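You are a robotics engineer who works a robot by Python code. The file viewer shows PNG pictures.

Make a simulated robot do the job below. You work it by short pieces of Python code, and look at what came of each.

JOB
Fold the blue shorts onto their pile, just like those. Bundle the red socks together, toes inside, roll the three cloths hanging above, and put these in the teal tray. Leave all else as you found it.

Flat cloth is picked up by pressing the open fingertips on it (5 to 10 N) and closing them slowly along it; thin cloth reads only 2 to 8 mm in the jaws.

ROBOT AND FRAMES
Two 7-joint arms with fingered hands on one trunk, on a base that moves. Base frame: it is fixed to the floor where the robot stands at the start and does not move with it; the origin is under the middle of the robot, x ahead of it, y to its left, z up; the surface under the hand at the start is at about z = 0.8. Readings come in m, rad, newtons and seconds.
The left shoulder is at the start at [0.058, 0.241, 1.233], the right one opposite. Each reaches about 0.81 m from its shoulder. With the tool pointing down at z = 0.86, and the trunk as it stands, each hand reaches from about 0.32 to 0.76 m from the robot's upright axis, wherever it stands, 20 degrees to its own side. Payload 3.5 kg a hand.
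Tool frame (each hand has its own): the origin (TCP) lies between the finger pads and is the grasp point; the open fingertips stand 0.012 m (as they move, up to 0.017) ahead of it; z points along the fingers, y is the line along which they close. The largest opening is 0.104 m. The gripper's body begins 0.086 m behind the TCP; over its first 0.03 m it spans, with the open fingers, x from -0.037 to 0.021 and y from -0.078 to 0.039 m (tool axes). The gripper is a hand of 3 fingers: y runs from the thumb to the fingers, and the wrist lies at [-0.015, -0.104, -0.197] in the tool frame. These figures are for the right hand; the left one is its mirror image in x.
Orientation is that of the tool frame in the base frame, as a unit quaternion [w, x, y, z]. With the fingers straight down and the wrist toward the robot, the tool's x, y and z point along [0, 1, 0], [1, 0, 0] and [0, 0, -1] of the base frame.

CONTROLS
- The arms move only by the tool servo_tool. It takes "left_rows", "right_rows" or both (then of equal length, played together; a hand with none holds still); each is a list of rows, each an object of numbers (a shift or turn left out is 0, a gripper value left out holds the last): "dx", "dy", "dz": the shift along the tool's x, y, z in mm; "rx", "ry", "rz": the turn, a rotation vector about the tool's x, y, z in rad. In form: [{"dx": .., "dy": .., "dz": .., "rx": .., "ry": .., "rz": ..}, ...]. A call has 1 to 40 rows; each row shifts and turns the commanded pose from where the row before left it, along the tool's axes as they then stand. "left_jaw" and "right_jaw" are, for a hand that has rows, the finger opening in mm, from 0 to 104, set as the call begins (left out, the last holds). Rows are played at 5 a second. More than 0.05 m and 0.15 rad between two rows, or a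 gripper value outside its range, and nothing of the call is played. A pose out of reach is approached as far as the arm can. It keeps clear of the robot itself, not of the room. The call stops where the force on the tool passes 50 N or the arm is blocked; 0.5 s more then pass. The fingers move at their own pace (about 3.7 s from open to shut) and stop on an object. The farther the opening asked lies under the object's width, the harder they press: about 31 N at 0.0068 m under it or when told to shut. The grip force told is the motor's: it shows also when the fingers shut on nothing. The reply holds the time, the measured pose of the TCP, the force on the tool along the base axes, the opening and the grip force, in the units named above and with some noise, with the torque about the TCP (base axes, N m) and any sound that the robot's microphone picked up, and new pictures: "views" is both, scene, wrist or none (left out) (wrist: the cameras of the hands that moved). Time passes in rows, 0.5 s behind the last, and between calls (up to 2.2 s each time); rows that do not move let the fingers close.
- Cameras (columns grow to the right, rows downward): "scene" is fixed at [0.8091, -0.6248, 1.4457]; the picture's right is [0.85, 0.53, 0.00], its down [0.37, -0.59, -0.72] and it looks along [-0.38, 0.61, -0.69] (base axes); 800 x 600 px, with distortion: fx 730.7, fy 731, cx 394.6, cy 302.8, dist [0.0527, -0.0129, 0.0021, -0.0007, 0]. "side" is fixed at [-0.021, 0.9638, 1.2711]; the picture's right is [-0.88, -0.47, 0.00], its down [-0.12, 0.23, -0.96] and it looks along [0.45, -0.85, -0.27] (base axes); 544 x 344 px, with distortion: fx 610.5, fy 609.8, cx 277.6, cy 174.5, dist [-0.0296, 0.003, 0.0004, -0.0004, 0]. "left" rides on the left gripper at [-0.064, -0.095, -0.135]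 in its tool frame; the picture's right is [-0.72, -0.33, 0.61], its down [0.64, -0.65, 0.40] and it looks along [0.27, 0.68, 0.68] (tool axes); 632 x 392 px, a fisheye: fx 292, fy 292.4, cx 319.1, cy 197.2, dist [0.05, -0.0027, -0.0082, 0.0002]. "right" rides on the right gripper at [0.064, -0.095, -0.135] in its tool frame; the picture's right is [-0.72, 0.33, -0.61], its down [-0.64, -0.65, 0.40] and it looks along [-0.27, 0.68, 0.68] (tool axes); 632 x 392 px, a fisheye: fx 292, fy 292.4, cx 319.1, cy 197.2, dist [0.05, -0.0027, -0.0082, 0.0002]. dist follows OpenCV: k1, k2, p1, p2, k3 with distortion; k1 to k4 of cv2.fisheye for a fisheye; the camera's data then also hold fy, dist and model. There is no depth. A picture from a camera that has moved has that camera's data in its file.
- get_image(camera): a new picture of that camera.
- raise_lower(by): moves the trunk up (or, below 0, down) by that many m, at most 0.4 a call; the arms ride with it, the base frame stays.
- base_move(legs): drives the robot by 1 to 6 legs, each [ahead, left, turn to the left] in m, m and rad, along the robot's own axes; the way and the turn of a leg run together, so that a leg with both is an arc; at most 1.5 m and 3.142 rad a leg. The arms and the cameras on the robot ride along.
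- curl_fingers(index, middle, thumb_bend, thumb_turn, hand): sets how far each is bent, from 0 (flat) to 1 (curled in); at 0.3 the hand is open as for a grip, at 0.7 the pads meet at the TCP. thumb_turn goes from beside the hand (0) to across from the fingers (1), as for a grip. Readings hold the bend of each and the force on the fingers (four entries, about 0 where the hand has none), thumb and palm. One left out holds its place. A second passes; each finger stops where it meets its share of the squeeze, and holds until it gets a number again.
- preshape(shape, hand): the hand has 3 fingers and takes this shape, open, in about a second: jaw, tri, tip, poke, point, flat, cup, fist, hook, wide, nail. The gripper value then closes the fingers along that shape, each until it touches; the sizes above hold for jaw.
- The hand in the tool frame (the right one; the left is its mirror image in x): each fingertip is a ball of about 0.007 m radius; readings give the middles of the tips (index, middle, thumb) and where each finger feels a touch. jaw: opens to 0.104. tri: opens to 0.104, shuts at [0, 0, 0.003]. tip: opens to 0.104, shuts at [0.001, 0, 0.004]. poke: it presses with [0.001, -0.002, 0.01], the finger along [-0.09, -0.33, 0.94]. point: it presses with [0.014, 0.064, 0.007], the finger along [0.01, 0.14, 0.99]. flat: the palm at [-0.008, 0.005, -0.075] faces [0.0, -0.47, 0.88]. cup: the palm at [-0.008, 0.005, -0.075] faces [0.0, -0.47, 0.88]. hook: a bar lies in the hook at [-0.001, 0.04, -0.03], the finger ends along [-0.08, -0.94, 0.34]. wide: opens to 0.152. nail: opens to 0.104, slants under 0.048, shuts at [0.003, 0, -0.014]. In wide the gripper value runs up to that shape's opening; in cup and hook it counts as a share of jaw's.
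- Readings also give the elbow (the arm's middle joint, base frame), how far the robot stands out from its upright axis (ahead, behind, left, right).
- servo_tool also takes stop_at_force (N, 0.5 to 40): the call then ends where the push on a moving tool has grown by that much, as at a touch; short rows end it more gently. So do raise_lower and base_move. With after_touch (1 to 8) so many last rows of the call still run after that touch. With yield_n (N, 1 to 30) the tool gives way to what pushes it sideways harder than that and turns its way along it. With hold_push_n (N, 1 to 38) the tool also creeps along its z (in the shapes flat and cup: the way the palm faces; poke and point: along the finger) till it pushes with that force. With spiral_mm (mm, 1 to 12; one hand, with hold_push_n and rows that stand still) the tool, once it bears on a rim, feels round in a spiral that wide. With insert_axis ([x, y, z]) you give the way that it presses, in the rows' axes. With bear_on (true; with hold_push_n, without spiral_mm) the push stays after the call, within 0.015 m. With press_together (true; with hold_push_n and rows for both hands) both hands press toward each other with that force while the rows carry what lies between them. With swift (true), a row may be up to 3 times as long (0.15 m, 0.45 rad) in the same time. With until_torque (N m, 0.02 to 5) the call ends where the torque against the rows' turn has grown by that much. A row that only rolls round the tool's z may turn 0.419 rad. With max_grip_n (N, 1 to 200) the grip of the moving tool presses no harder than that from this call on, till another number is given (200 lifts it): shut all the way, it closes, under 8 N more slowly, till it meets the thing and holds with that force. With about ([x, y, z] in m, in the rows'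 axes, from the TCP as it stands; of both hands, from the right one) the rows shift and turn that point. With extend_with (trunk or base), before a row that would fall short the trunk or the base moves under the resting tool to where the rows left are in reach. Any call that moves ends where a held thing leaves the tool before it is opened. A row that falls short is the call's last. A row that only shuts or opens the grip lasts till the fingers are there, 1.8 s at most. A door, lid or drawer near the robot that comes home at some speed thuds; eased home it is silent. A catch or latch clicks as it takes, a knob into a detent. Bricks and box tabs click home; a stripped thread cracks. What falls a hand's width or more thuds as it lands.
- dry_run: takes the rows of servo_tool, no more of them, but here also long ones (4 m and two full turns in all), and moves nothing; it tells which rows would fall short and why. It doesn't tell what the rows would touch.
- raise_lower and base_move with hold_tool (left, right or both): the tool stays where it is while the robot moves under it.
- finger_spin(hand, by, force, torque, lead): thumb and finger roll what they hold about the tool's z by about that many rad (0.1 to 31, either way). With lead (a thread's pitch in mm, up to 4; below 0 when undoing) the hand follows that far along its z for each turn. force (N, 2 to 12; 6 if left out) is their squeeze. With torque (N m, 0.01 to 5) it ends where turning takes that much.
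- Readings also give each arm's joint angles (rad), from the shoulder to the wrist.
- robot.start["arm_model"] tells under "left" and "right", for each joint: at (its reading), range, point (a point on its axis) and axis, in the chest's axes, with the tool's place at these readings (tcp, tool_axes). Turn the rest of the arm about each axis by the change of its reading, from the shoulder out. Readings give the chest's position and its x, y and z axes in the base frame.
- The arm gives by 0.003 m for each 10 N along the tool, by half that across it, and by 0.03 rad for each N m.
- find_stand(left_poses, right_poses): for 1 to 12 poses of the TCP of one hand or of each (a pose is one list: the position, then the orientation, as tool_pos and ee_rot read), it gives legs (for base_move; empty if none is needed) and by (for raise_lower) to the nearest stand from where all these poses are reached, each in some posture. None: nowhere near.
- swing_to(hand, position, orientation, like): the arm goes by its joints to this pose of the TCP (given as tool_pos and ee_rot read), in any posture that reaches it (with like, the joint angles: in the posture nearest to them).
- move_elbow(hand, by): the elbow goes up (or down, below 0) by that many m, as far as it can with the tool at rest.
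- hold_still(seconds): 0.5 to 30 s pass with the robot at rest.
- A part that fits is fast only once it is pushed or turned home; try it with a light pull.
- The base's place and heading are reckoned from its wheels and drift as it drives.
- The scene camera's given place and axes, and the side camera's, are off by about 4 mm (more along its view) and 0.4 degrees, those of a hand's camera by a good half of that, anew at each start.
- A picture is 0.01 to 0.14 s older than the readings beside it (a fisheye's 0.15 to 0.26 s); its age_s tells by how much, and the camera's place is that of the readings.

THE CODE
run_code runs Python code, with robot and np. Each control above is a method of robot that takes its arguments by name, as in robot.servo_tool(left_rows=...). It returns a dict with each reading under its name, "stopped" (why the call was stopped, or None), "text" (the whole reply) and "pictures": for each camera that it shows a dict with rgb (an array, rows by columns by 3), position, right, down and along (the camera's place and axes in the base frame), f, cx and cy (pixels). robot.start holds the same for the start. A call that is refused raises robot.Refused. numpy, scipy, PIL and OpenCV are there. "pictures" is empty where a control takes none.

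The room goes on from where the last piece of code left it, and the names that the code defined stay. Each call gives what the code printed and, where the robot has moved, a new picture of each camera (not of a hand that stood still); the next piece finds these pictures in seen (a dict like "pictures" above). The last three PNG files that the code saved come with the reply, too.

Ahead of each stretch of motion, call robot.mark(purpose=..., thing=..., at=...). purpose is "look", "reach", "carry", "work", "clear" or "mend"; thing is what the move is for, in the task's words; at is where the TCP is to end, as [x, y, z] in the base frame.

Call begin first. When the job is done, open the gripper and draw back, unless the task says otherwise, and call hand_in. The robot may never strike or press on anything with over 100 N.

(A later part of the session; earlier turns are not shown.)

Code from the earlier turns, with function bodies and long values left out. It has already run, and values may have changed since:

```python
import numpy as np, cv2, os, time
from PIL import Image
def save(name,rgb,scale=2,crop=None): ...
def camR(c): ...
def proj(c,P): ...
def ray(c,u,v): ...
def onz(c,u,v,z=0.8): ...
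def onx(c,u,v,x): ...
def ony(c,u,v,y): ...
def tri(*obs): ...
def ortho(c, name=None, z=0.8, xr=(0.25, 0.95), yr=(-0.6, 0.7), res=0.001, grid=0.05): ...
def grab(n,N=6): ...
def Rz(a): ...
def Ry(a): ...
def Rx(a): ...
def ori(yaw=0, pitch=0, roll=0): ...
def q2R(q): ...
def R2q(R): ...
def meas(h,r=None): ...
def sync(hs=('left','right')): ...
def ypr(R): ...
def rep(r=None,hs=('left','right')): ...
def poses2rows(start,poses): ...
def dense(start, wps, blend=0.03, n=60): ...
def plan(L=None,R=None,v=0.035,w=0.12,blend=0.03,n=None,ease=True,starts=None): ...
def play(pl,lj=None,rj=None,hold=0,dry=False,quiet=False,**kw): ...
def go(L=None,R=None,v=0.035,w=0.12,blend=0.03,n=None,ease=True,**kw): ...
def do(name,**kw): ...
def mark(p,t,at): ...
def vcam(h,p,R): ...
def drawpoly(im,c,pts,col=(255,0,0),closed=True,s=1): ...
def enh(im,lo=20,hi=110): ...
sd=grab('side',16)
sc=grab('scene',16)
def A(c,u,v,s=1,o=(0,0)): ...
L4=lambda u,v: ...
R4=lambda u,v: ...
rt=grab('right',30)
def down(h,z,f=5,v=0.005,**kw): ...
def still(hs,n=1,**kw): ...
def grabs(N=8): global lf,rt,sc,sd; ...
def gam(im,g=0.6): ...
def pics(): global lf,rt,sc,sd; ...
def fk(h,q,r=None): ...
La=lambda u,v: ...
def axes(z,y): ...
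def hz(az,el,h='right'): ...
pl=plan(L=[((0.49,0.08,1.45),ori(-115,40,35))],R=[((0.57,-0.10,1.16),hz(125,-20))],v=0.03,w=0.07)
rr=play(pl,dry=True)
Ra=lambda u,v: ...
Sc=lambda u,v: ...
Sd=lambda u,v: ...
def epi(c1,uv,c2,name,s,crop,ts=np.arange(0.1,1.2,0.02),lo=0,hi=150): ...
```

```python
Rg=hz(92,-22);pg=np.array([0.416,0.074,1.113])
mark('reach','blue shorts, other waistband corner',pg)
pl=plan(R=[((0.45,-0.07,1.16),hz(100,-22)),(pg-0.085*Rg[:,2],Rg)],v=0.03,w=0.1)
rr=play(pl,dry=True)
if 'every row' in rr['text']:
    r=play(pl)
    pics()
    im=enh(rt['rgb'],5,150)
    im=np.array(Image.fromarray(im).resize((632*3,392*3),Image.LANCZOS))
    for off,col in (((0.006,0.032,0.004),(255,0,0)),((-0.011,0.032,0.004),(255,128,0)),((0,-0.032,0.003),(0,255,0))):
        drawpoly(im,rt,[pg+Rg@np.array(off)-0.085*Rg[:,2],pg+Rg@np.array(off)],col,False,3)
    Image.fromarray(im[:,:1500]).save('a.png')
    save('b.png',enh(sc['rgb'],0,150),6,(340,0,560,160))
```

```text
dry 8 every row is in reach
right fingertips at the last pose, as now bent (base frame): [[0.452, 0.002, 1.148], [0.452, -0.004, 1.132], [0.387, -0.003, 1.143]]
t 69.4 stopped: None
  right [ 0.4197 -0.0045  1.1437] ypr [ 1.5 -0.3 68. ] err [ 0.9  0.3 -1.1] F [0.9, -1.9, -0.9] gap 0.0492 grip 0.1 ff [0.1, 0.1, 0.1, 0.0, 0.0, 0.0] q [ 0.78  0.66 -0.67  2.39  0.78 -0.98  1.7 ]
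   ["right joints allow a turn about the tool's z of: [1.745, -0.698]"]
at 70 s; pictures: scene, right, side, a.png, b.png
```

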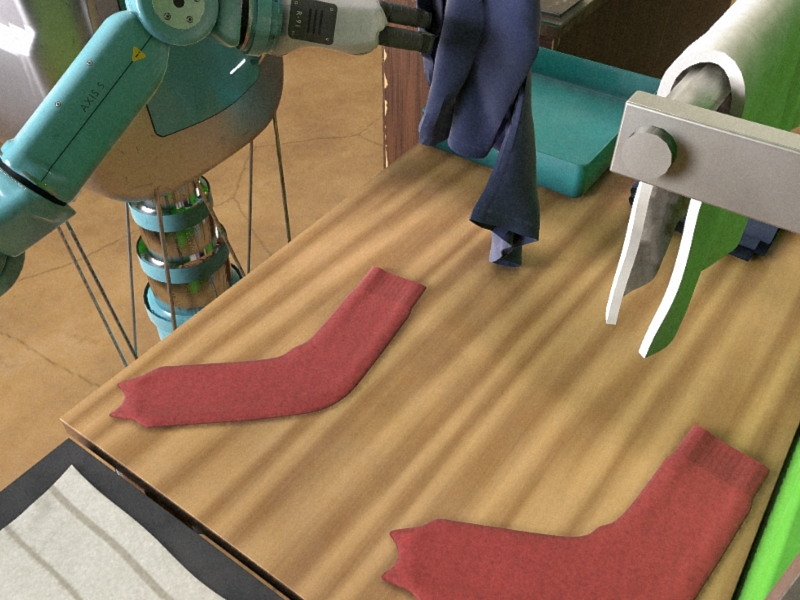

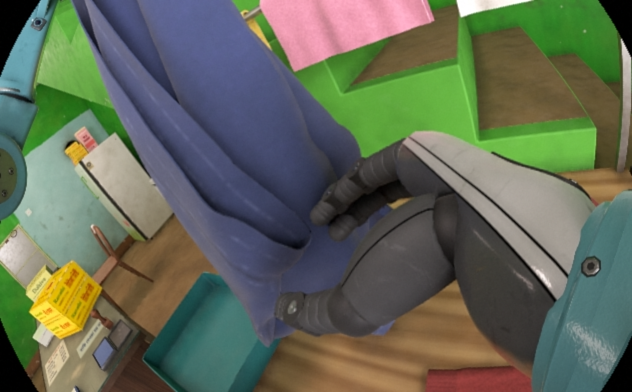

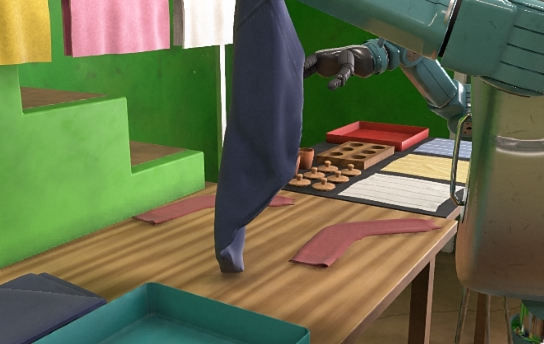

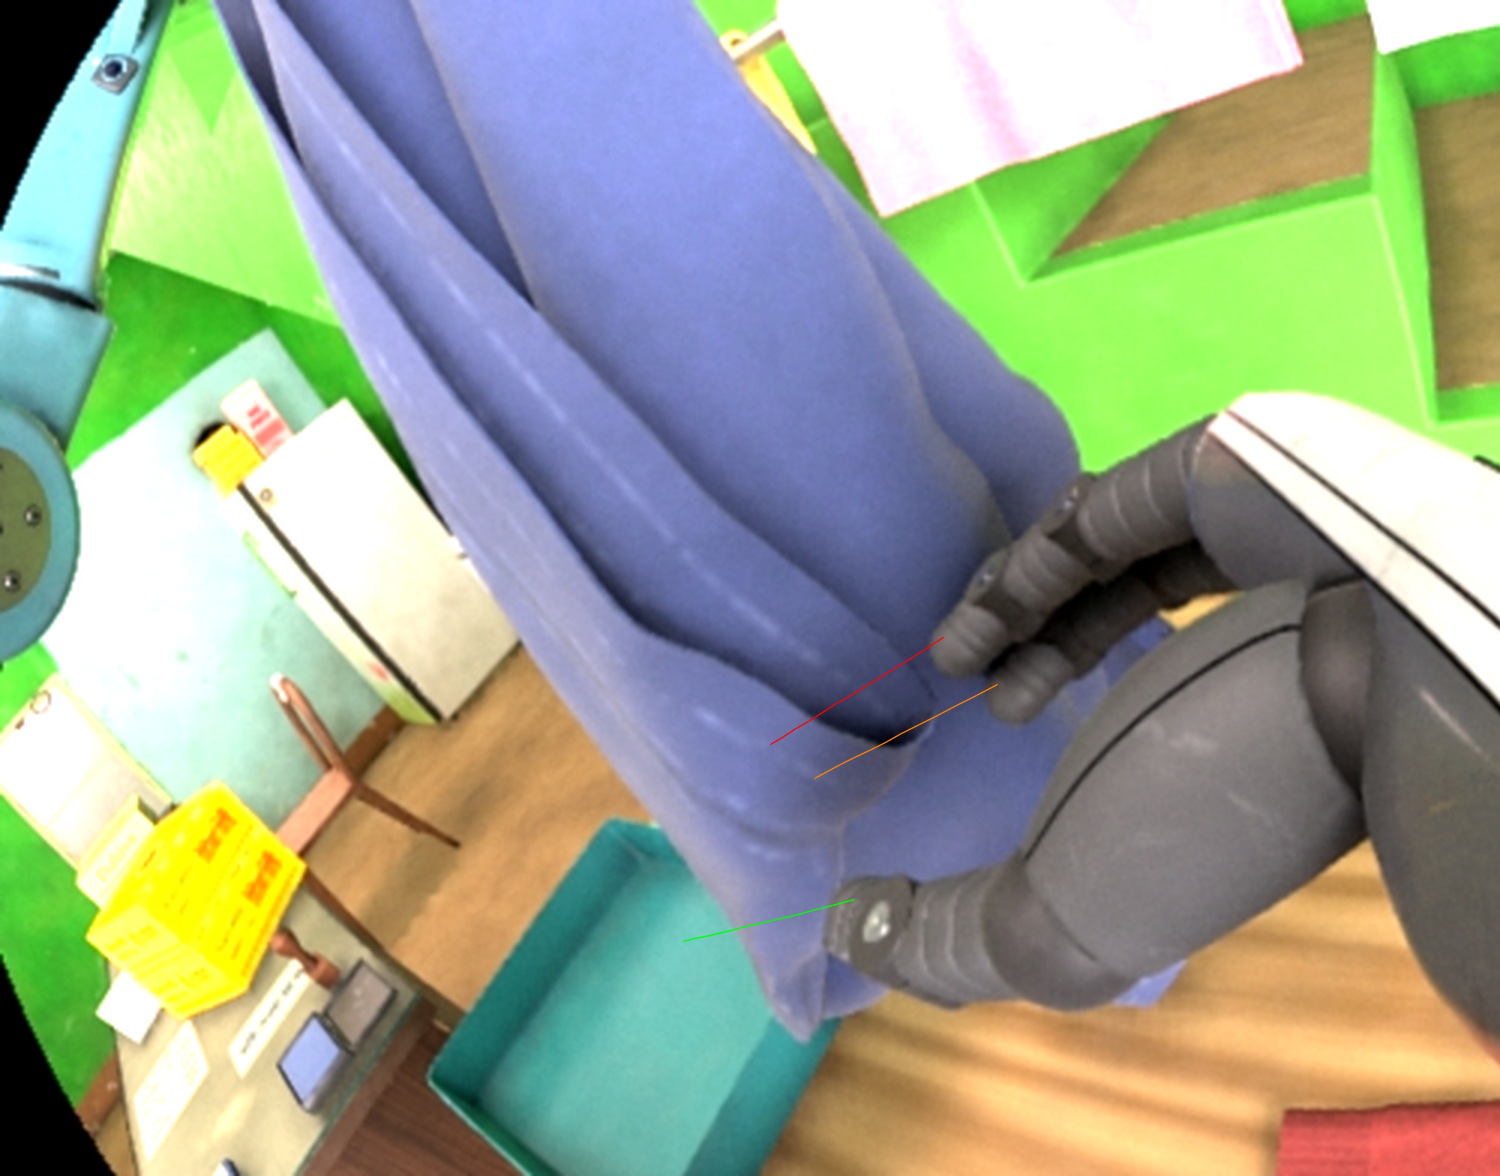

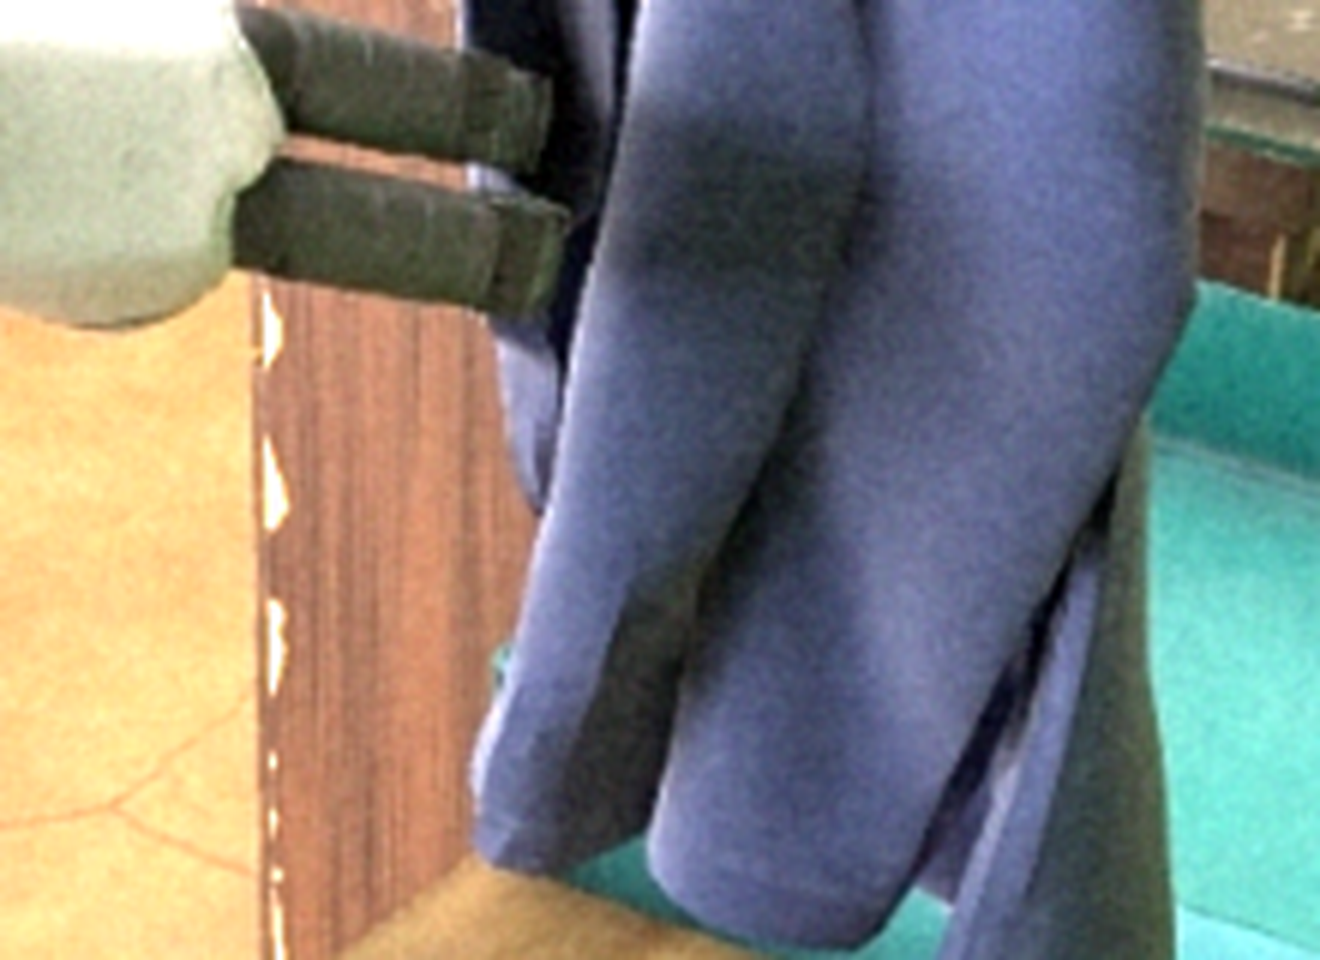

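```python
print(proj(rt,[0.4315,0.0565,1.103])*3)
pg=np.array([0.420,0.076,1.112])
r=go(R=[(pg+np.array([0.003,0,0])-0.035*Rg[:,2],Rg),(pg,Rg)],v=0.015)
pics()
save('a.png',enh(rt['rgb'],5,150),5,(180,120,460,360))
save('b.png',enh(sc['rgb'],0,150),6,(340,0,560,160))
```

```text
[831.094  820.1588]
t 71.8 stopped: None
  right [0.4214 0.0766 1.1111] ypr [ 1.5 -0.3 67.9] err [ 1.4  0.6 -0.9] F [0.9, -1.9, -0.1] gap 0.0492 grip 0.0 ff [0.0, 0.0, 0.1, 0.0, 0.0, 0.0] q [ 0.75  0.39 -0.84  2.26  0.5  -1.04  1.71]
   ["right joints allow a turn about the tool's z of: [1.745, -6.109]"]
at 72 s; pictures: scene, right, side, a.png, b.png
```

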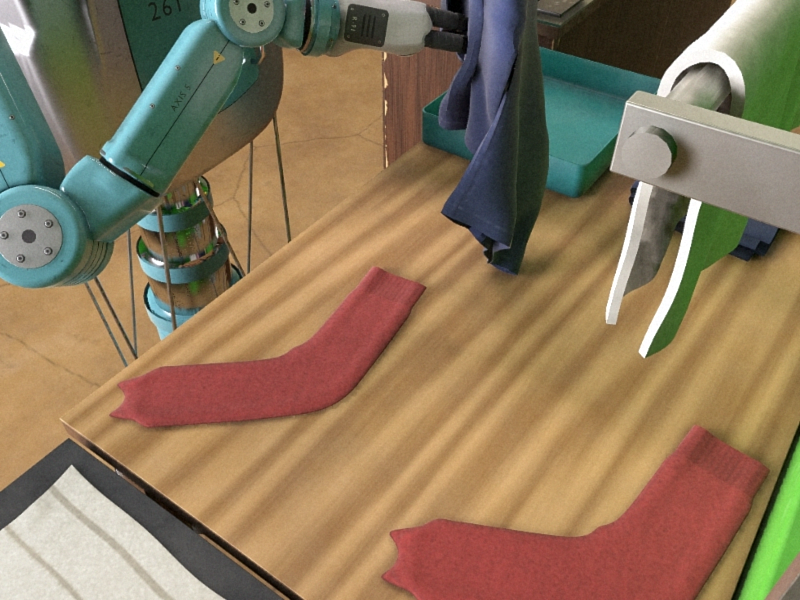

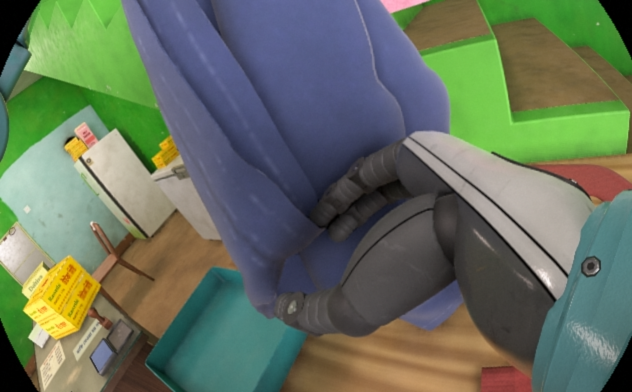

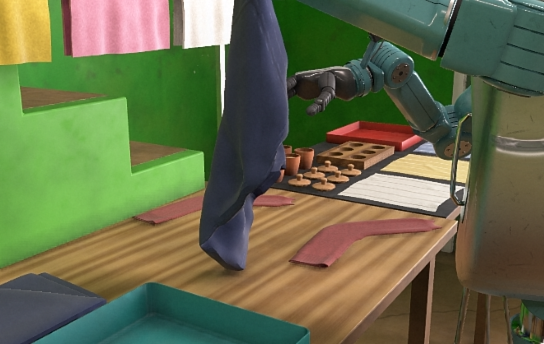

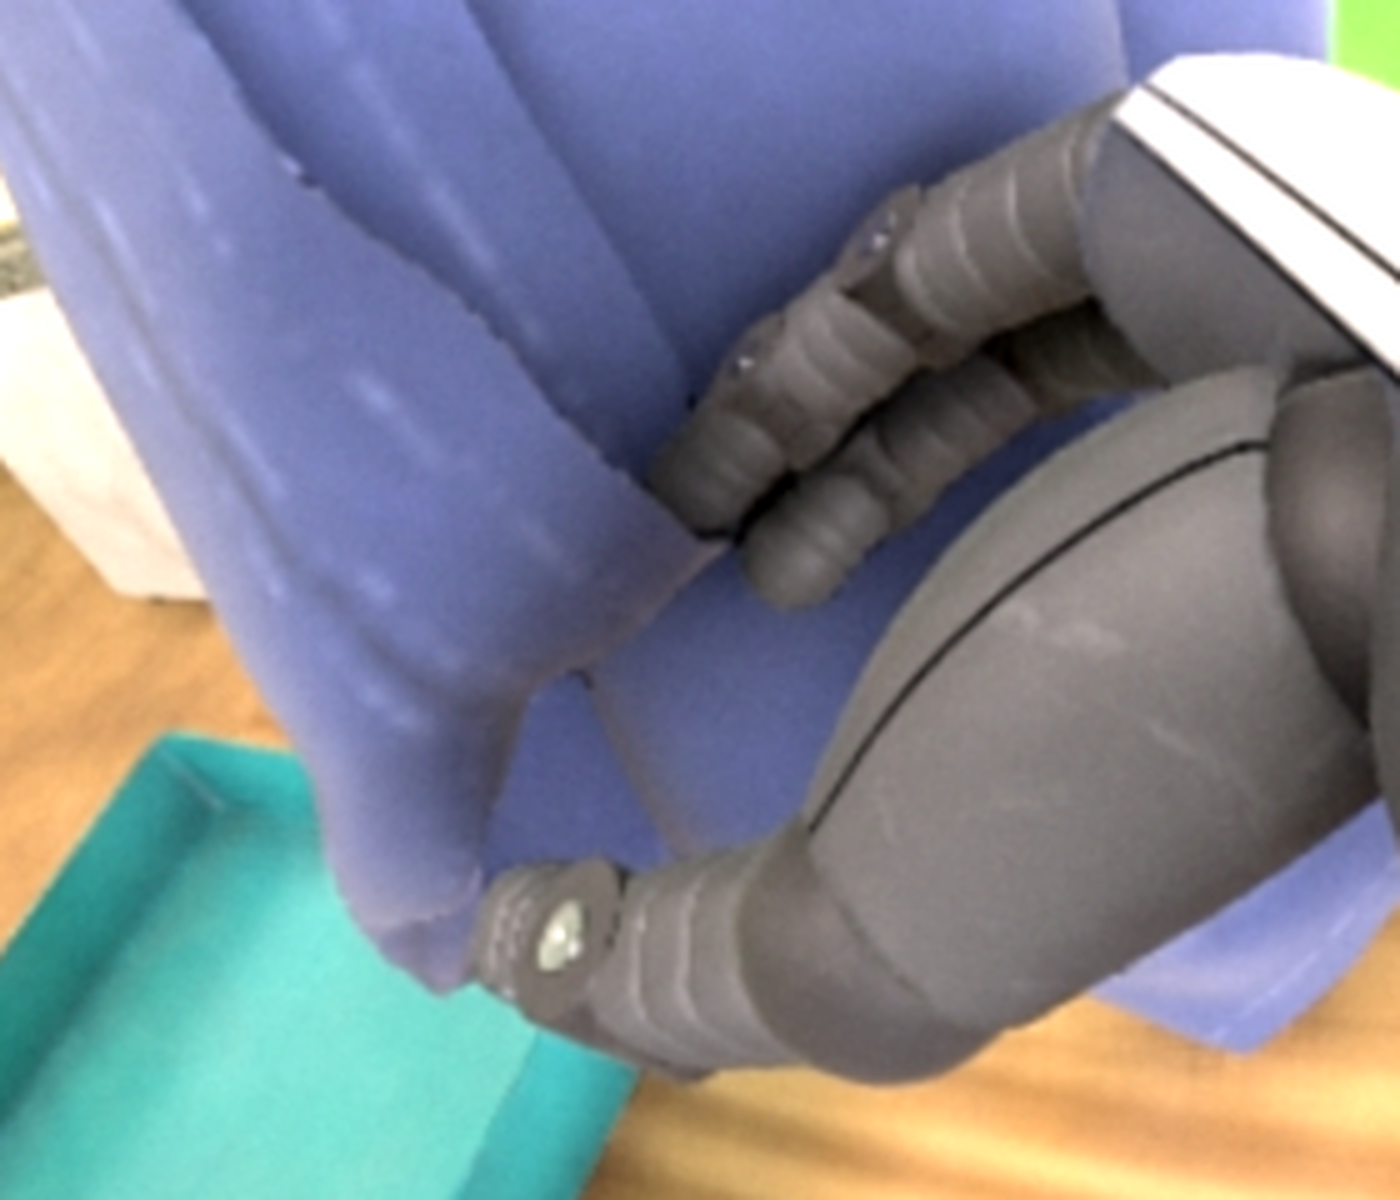

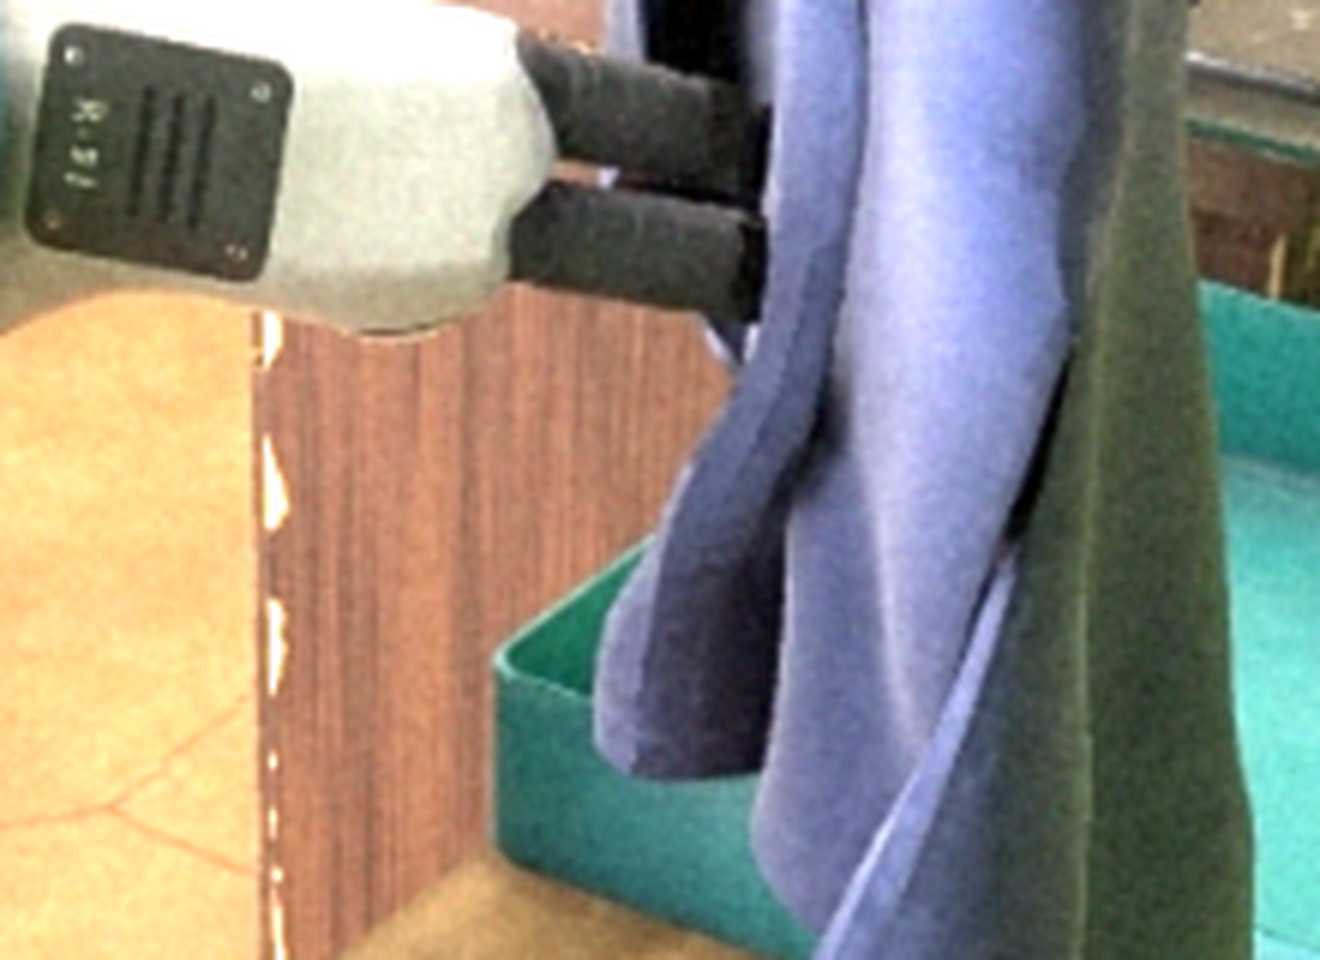

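```python
mark('mend','blue shorts, other waistband corner',(0.43,-0.02,1.15))
r=go(R=[((0.43,-0.02,1.15),hz(100,-22))],v=0.02,hold=5,rj=70)
```

```text
t 74.5 stopped: None
  right [ 0.4316 -0.0202  1.1489] ypr [ 9.3 -0.5 68.1] err [ 1.6 -0.2 -1.1] F [0.6, -1.7, -1.0] gap 0.0696 grip 0.2 ff [0.0, 0.0, 0.0, 0.0, 0.0, 0.0] q [ 0.85  0.76 -0.68  2.24  1.14 -0.83  1.42]
   ["right joints allow a turn about the tool's z of: [2.793, -0.349]"]
at 75 s; pictures: scene, right, side
```

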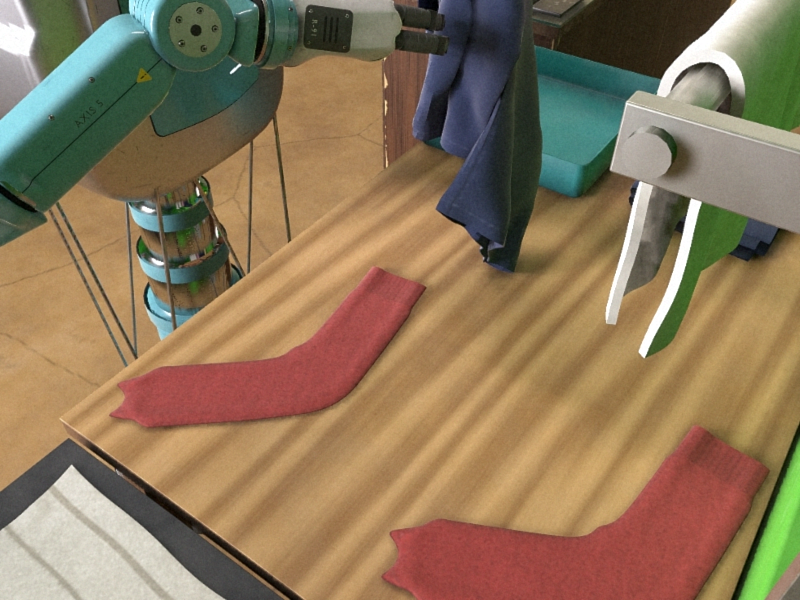

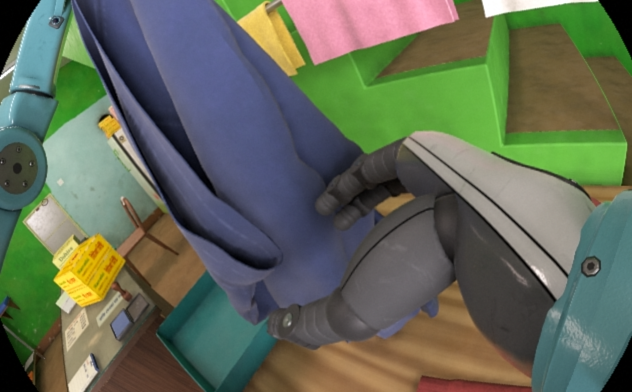

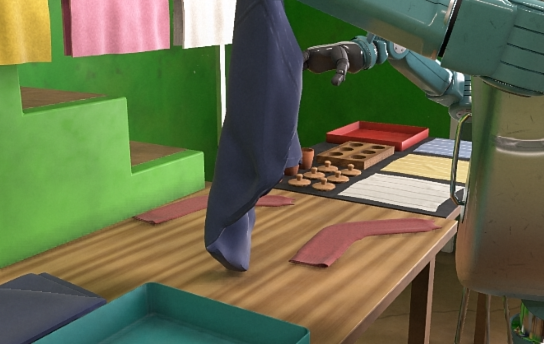

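```python
pics();rtA,scA=rt,sc
save('a.png',enh(rt['rgb'],5,150),5,(100,80,400,360))
save('b.png',enh(sc['rgb'],0,150),7,(370,0,560,160))
save('c.png',enh(sd['rgb'],10,130),5,(180,0,380,280))
```

```text
at 77 s; pictures: a.png, b.png, c.png
```

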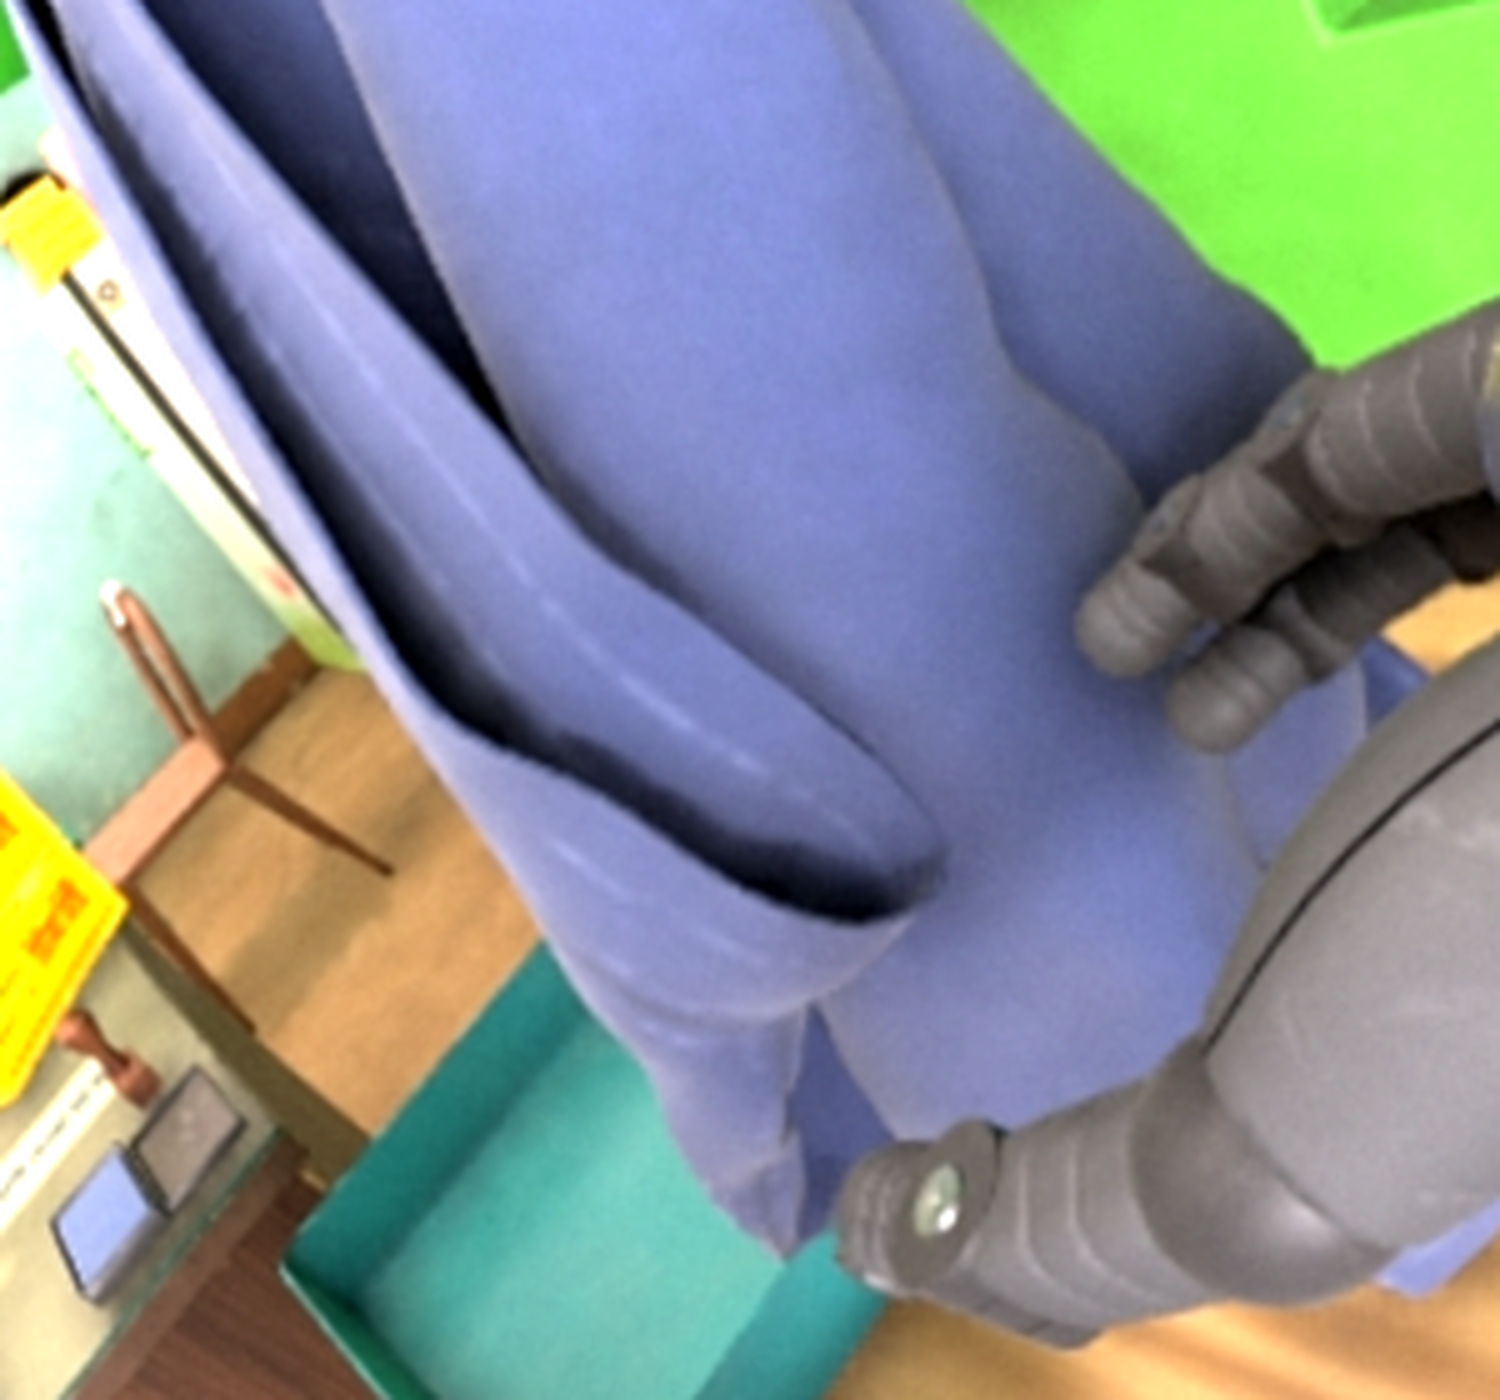

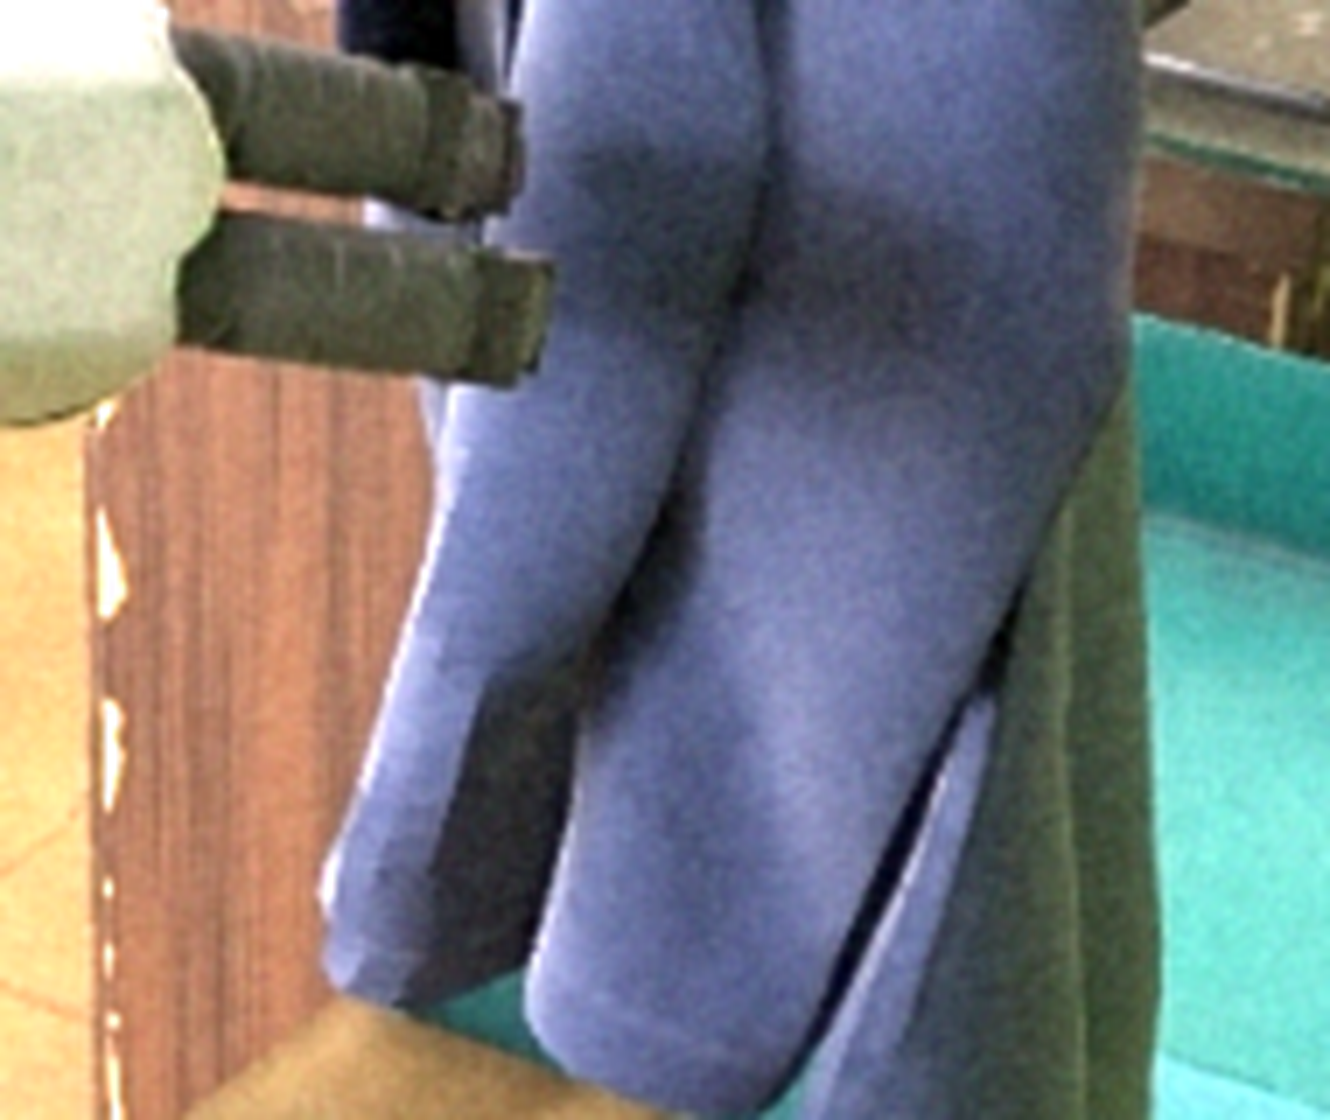

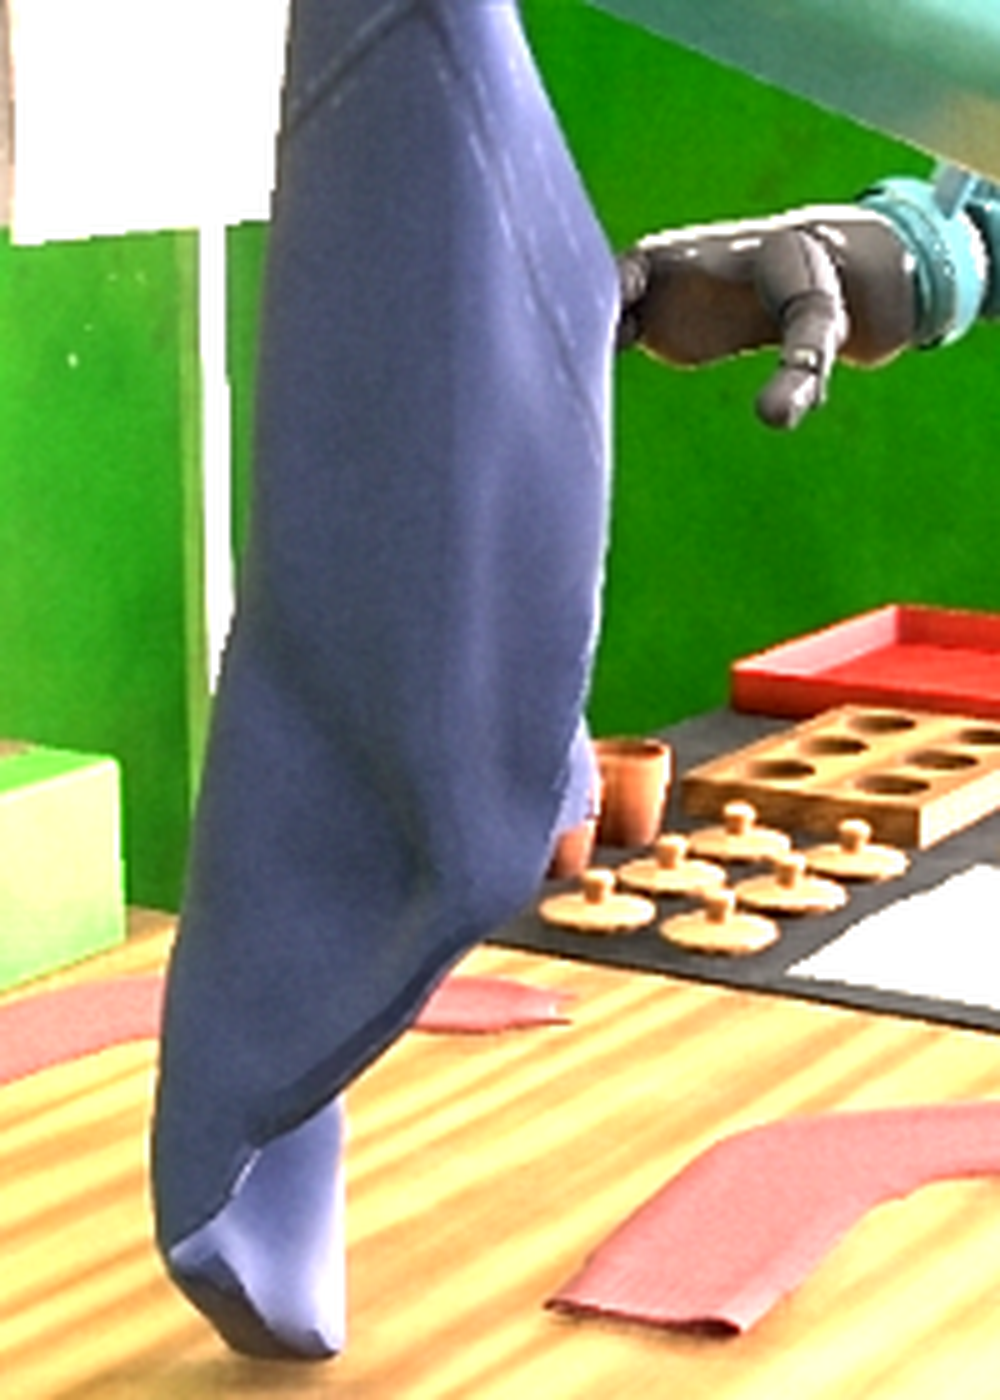

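```python
Ra=lambda u,v:A(rt,u,v,5,(100,80));Sc=lambda u,v:A(sc,u,v,7,(370,0));Sd=lambda u,v:A(sd,u,v,5,(180,0))
print('loop bottom',tri(Ra(900,915),Sc(450,222)))
print('kink',tri(Ra(430,715),Sd(617,285)))
print('near lip',[tri(Ra(u,v),Sc(340,30)) for u,v in [(520,760),(600,795),(680,850)]])
print('far lip',[tri(Ra(u,v),Sc(503,30)) for u,v in [(680,625),(750,670),(820,730),(880,780)]])
print('bulge',tri(Ra(785,1255),Sd(500,925)))
print(rt['position'])
pics()
save('a.png',enh(rt['rgb'],5,150),5,(100,80,400,360))
save('b.png',enh(sc['rgb'],0,150),18,(400,0,470,70))
```

```text
loop bottom (array([0.4417, 0.0392, 1.1152]), [0.0002, 0.0002])
kink (array([0.4123, 0.0548, 1.1922]), [0.0013, 0.0013])
near lip [(array([0.4192, 0.0508, 1.1564]), [0.02, 0.02]), (array([0.4217, 0.0465, 1.1516]), [0.0139, 0.0139]), (array([0.4227, 0.0425, 1.1456]), [0.0068, 0.0068])]
far lip [(array([0.4495, 0.0454, 1.1591]), [0.0149, 0.0149]), (array([0.4507, 0.0417, 1.1538]), [0.0087, 0.0087]), (array([0.4507, 0.0379, 1.1478]), [0.0016, 0.0016]), (array([0.4506, 0.0332, 1.1436]), [0.0043, 0.0043])]
bulge (array([0.4072, 0.1443, 0.9994]), [0.0017, 0.0017])
[ 0.356  -0.1358  1.2586]
at 78 s; pictures: a.png, b.png
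```

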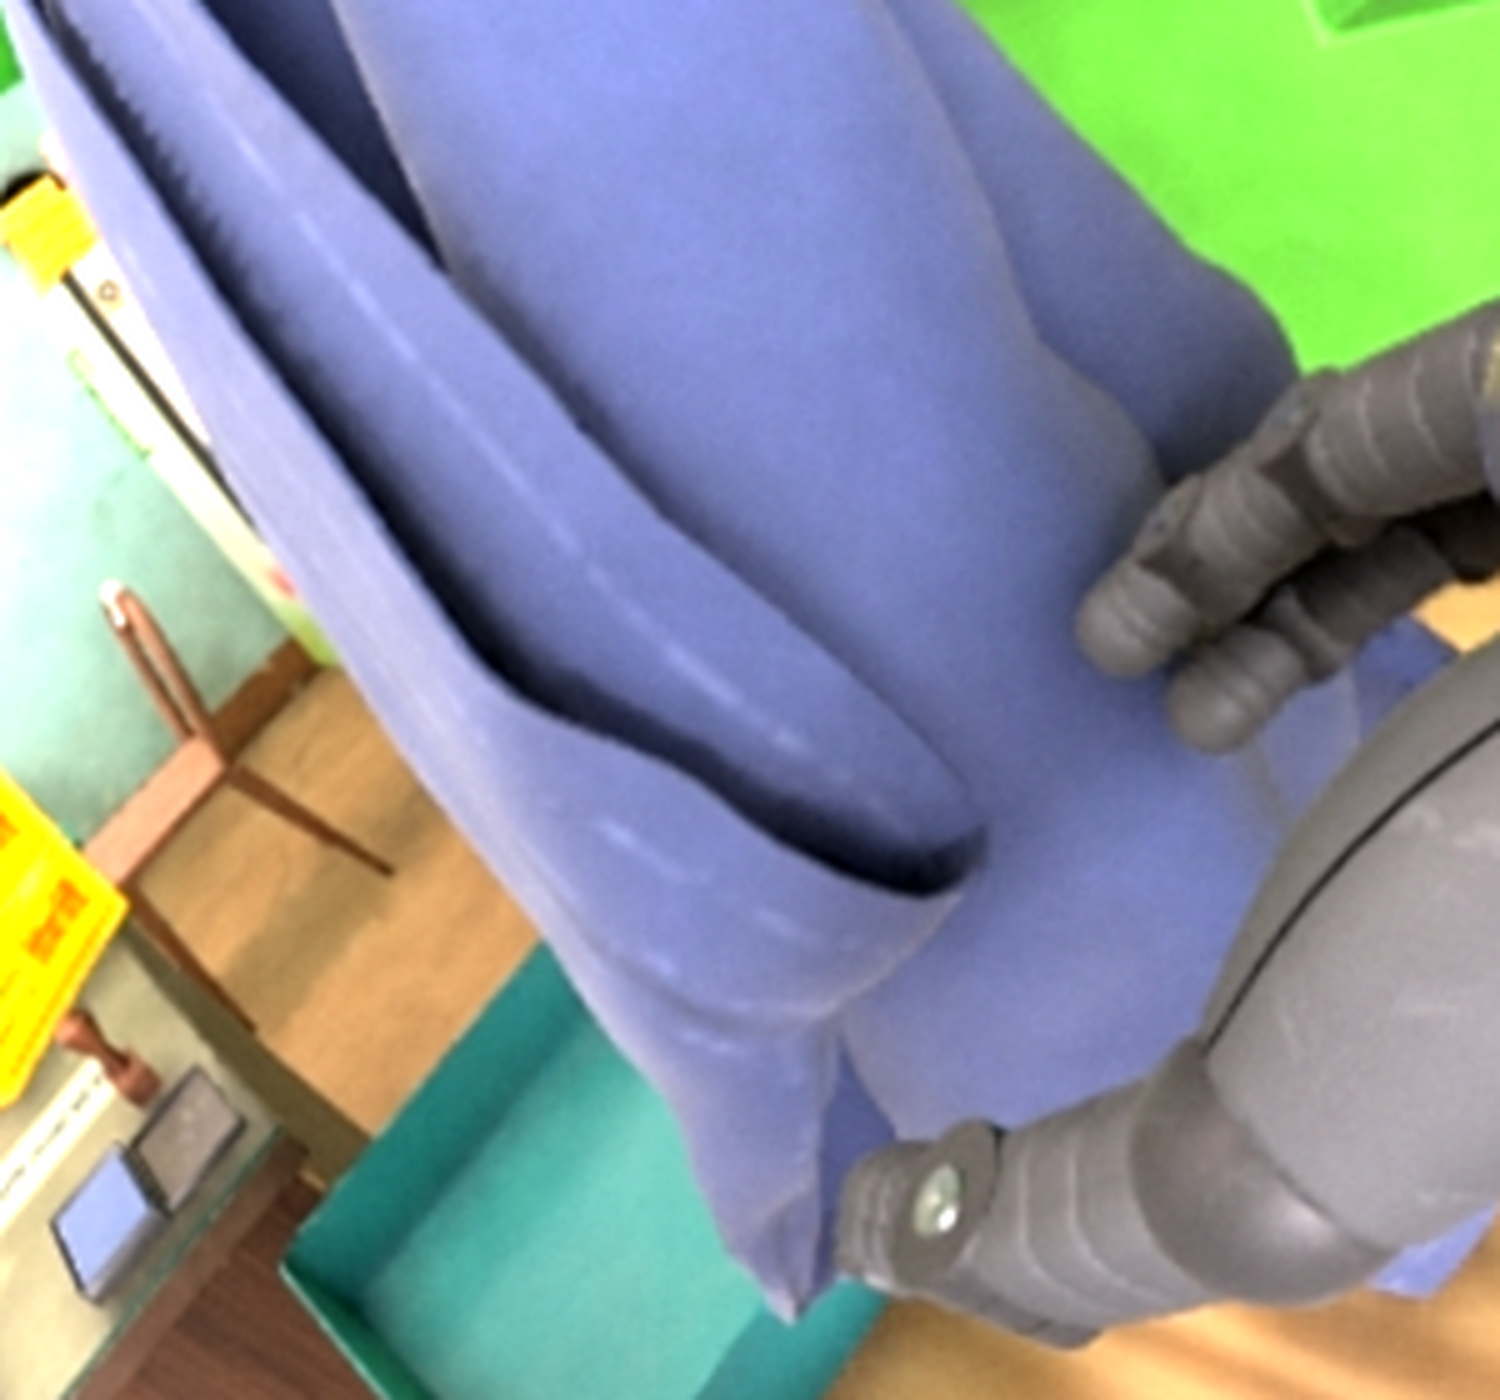

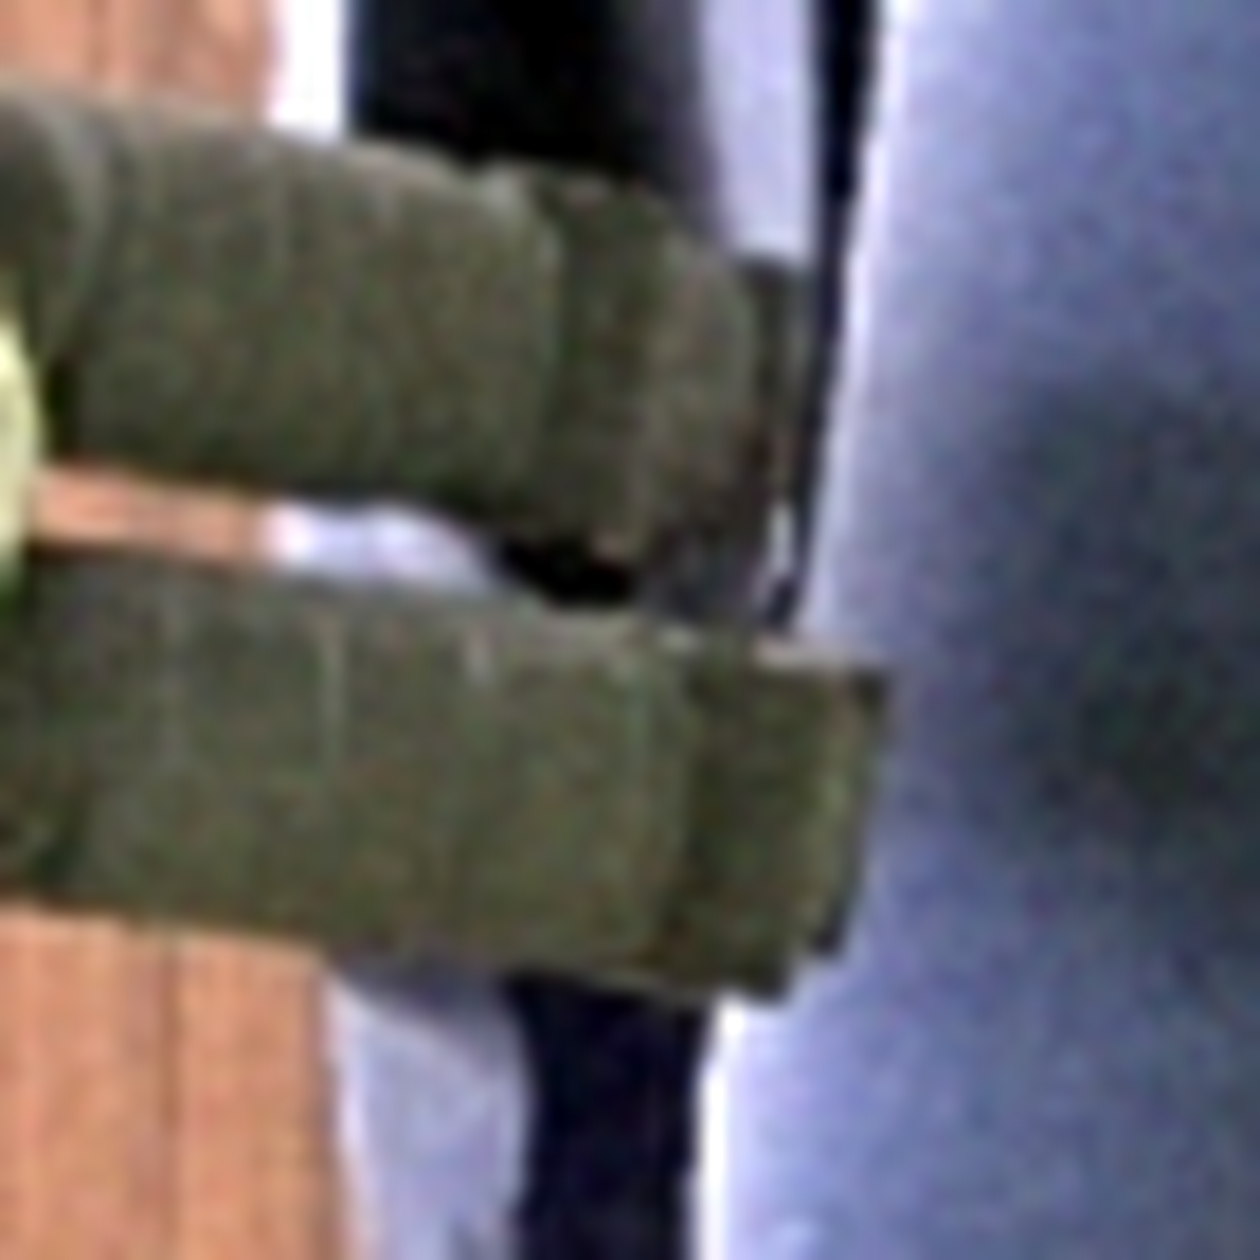

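```python
Rg=hz(86,-25);tip=np.array([-0.0025,0.0245,0.004])
E=np.array([0.439,0.040,1.142]);F=E+0.026*np.array([-0.35,0.85,-0.4]);Pp=E-0.025*np.array([-0.1,0.9,-0.4])
mark('reach','blue shorts, other waistband corner',F-Rg@tip)
pl=plan(R=[(Pp-Rg@tip,Rg)],n=6,ease=False)
pl['right']+=plan(R=[(E-Rg@tip,Rg),(F-Rg@tip,Rg)],v=0.012,ease=False,starts={'right':pl['right'][-1]})['right']
r=play(pl,rj=35)
pics()
save('a.png',enh(rt['rgb'],5,150),5,(180,120,460,360))
save('b.png',enh(sc['rgb'],0,150),6,(340,0,560,160))
```

```text
t 80.4 stopped: None
  right [0.4063 0.0616 1.1345] ypr [-4.  -0.  65.1] err [ 1.   0.4 -1.1] F [1.0, -1.9, -0.8] gap 0.0333 grip 0.0 ff [0.0, 0.0, 0.1, 0.0, 0.0, 0.0] q [ 0.85  0.4  -0.89  2.4   0.4  -1.26  1.9 ]
   ["right joints allow a turn about the tool's z of: [1.396, -6.283]"]
at 81 s; pictures: scene, right, side, a.png, b.png
```

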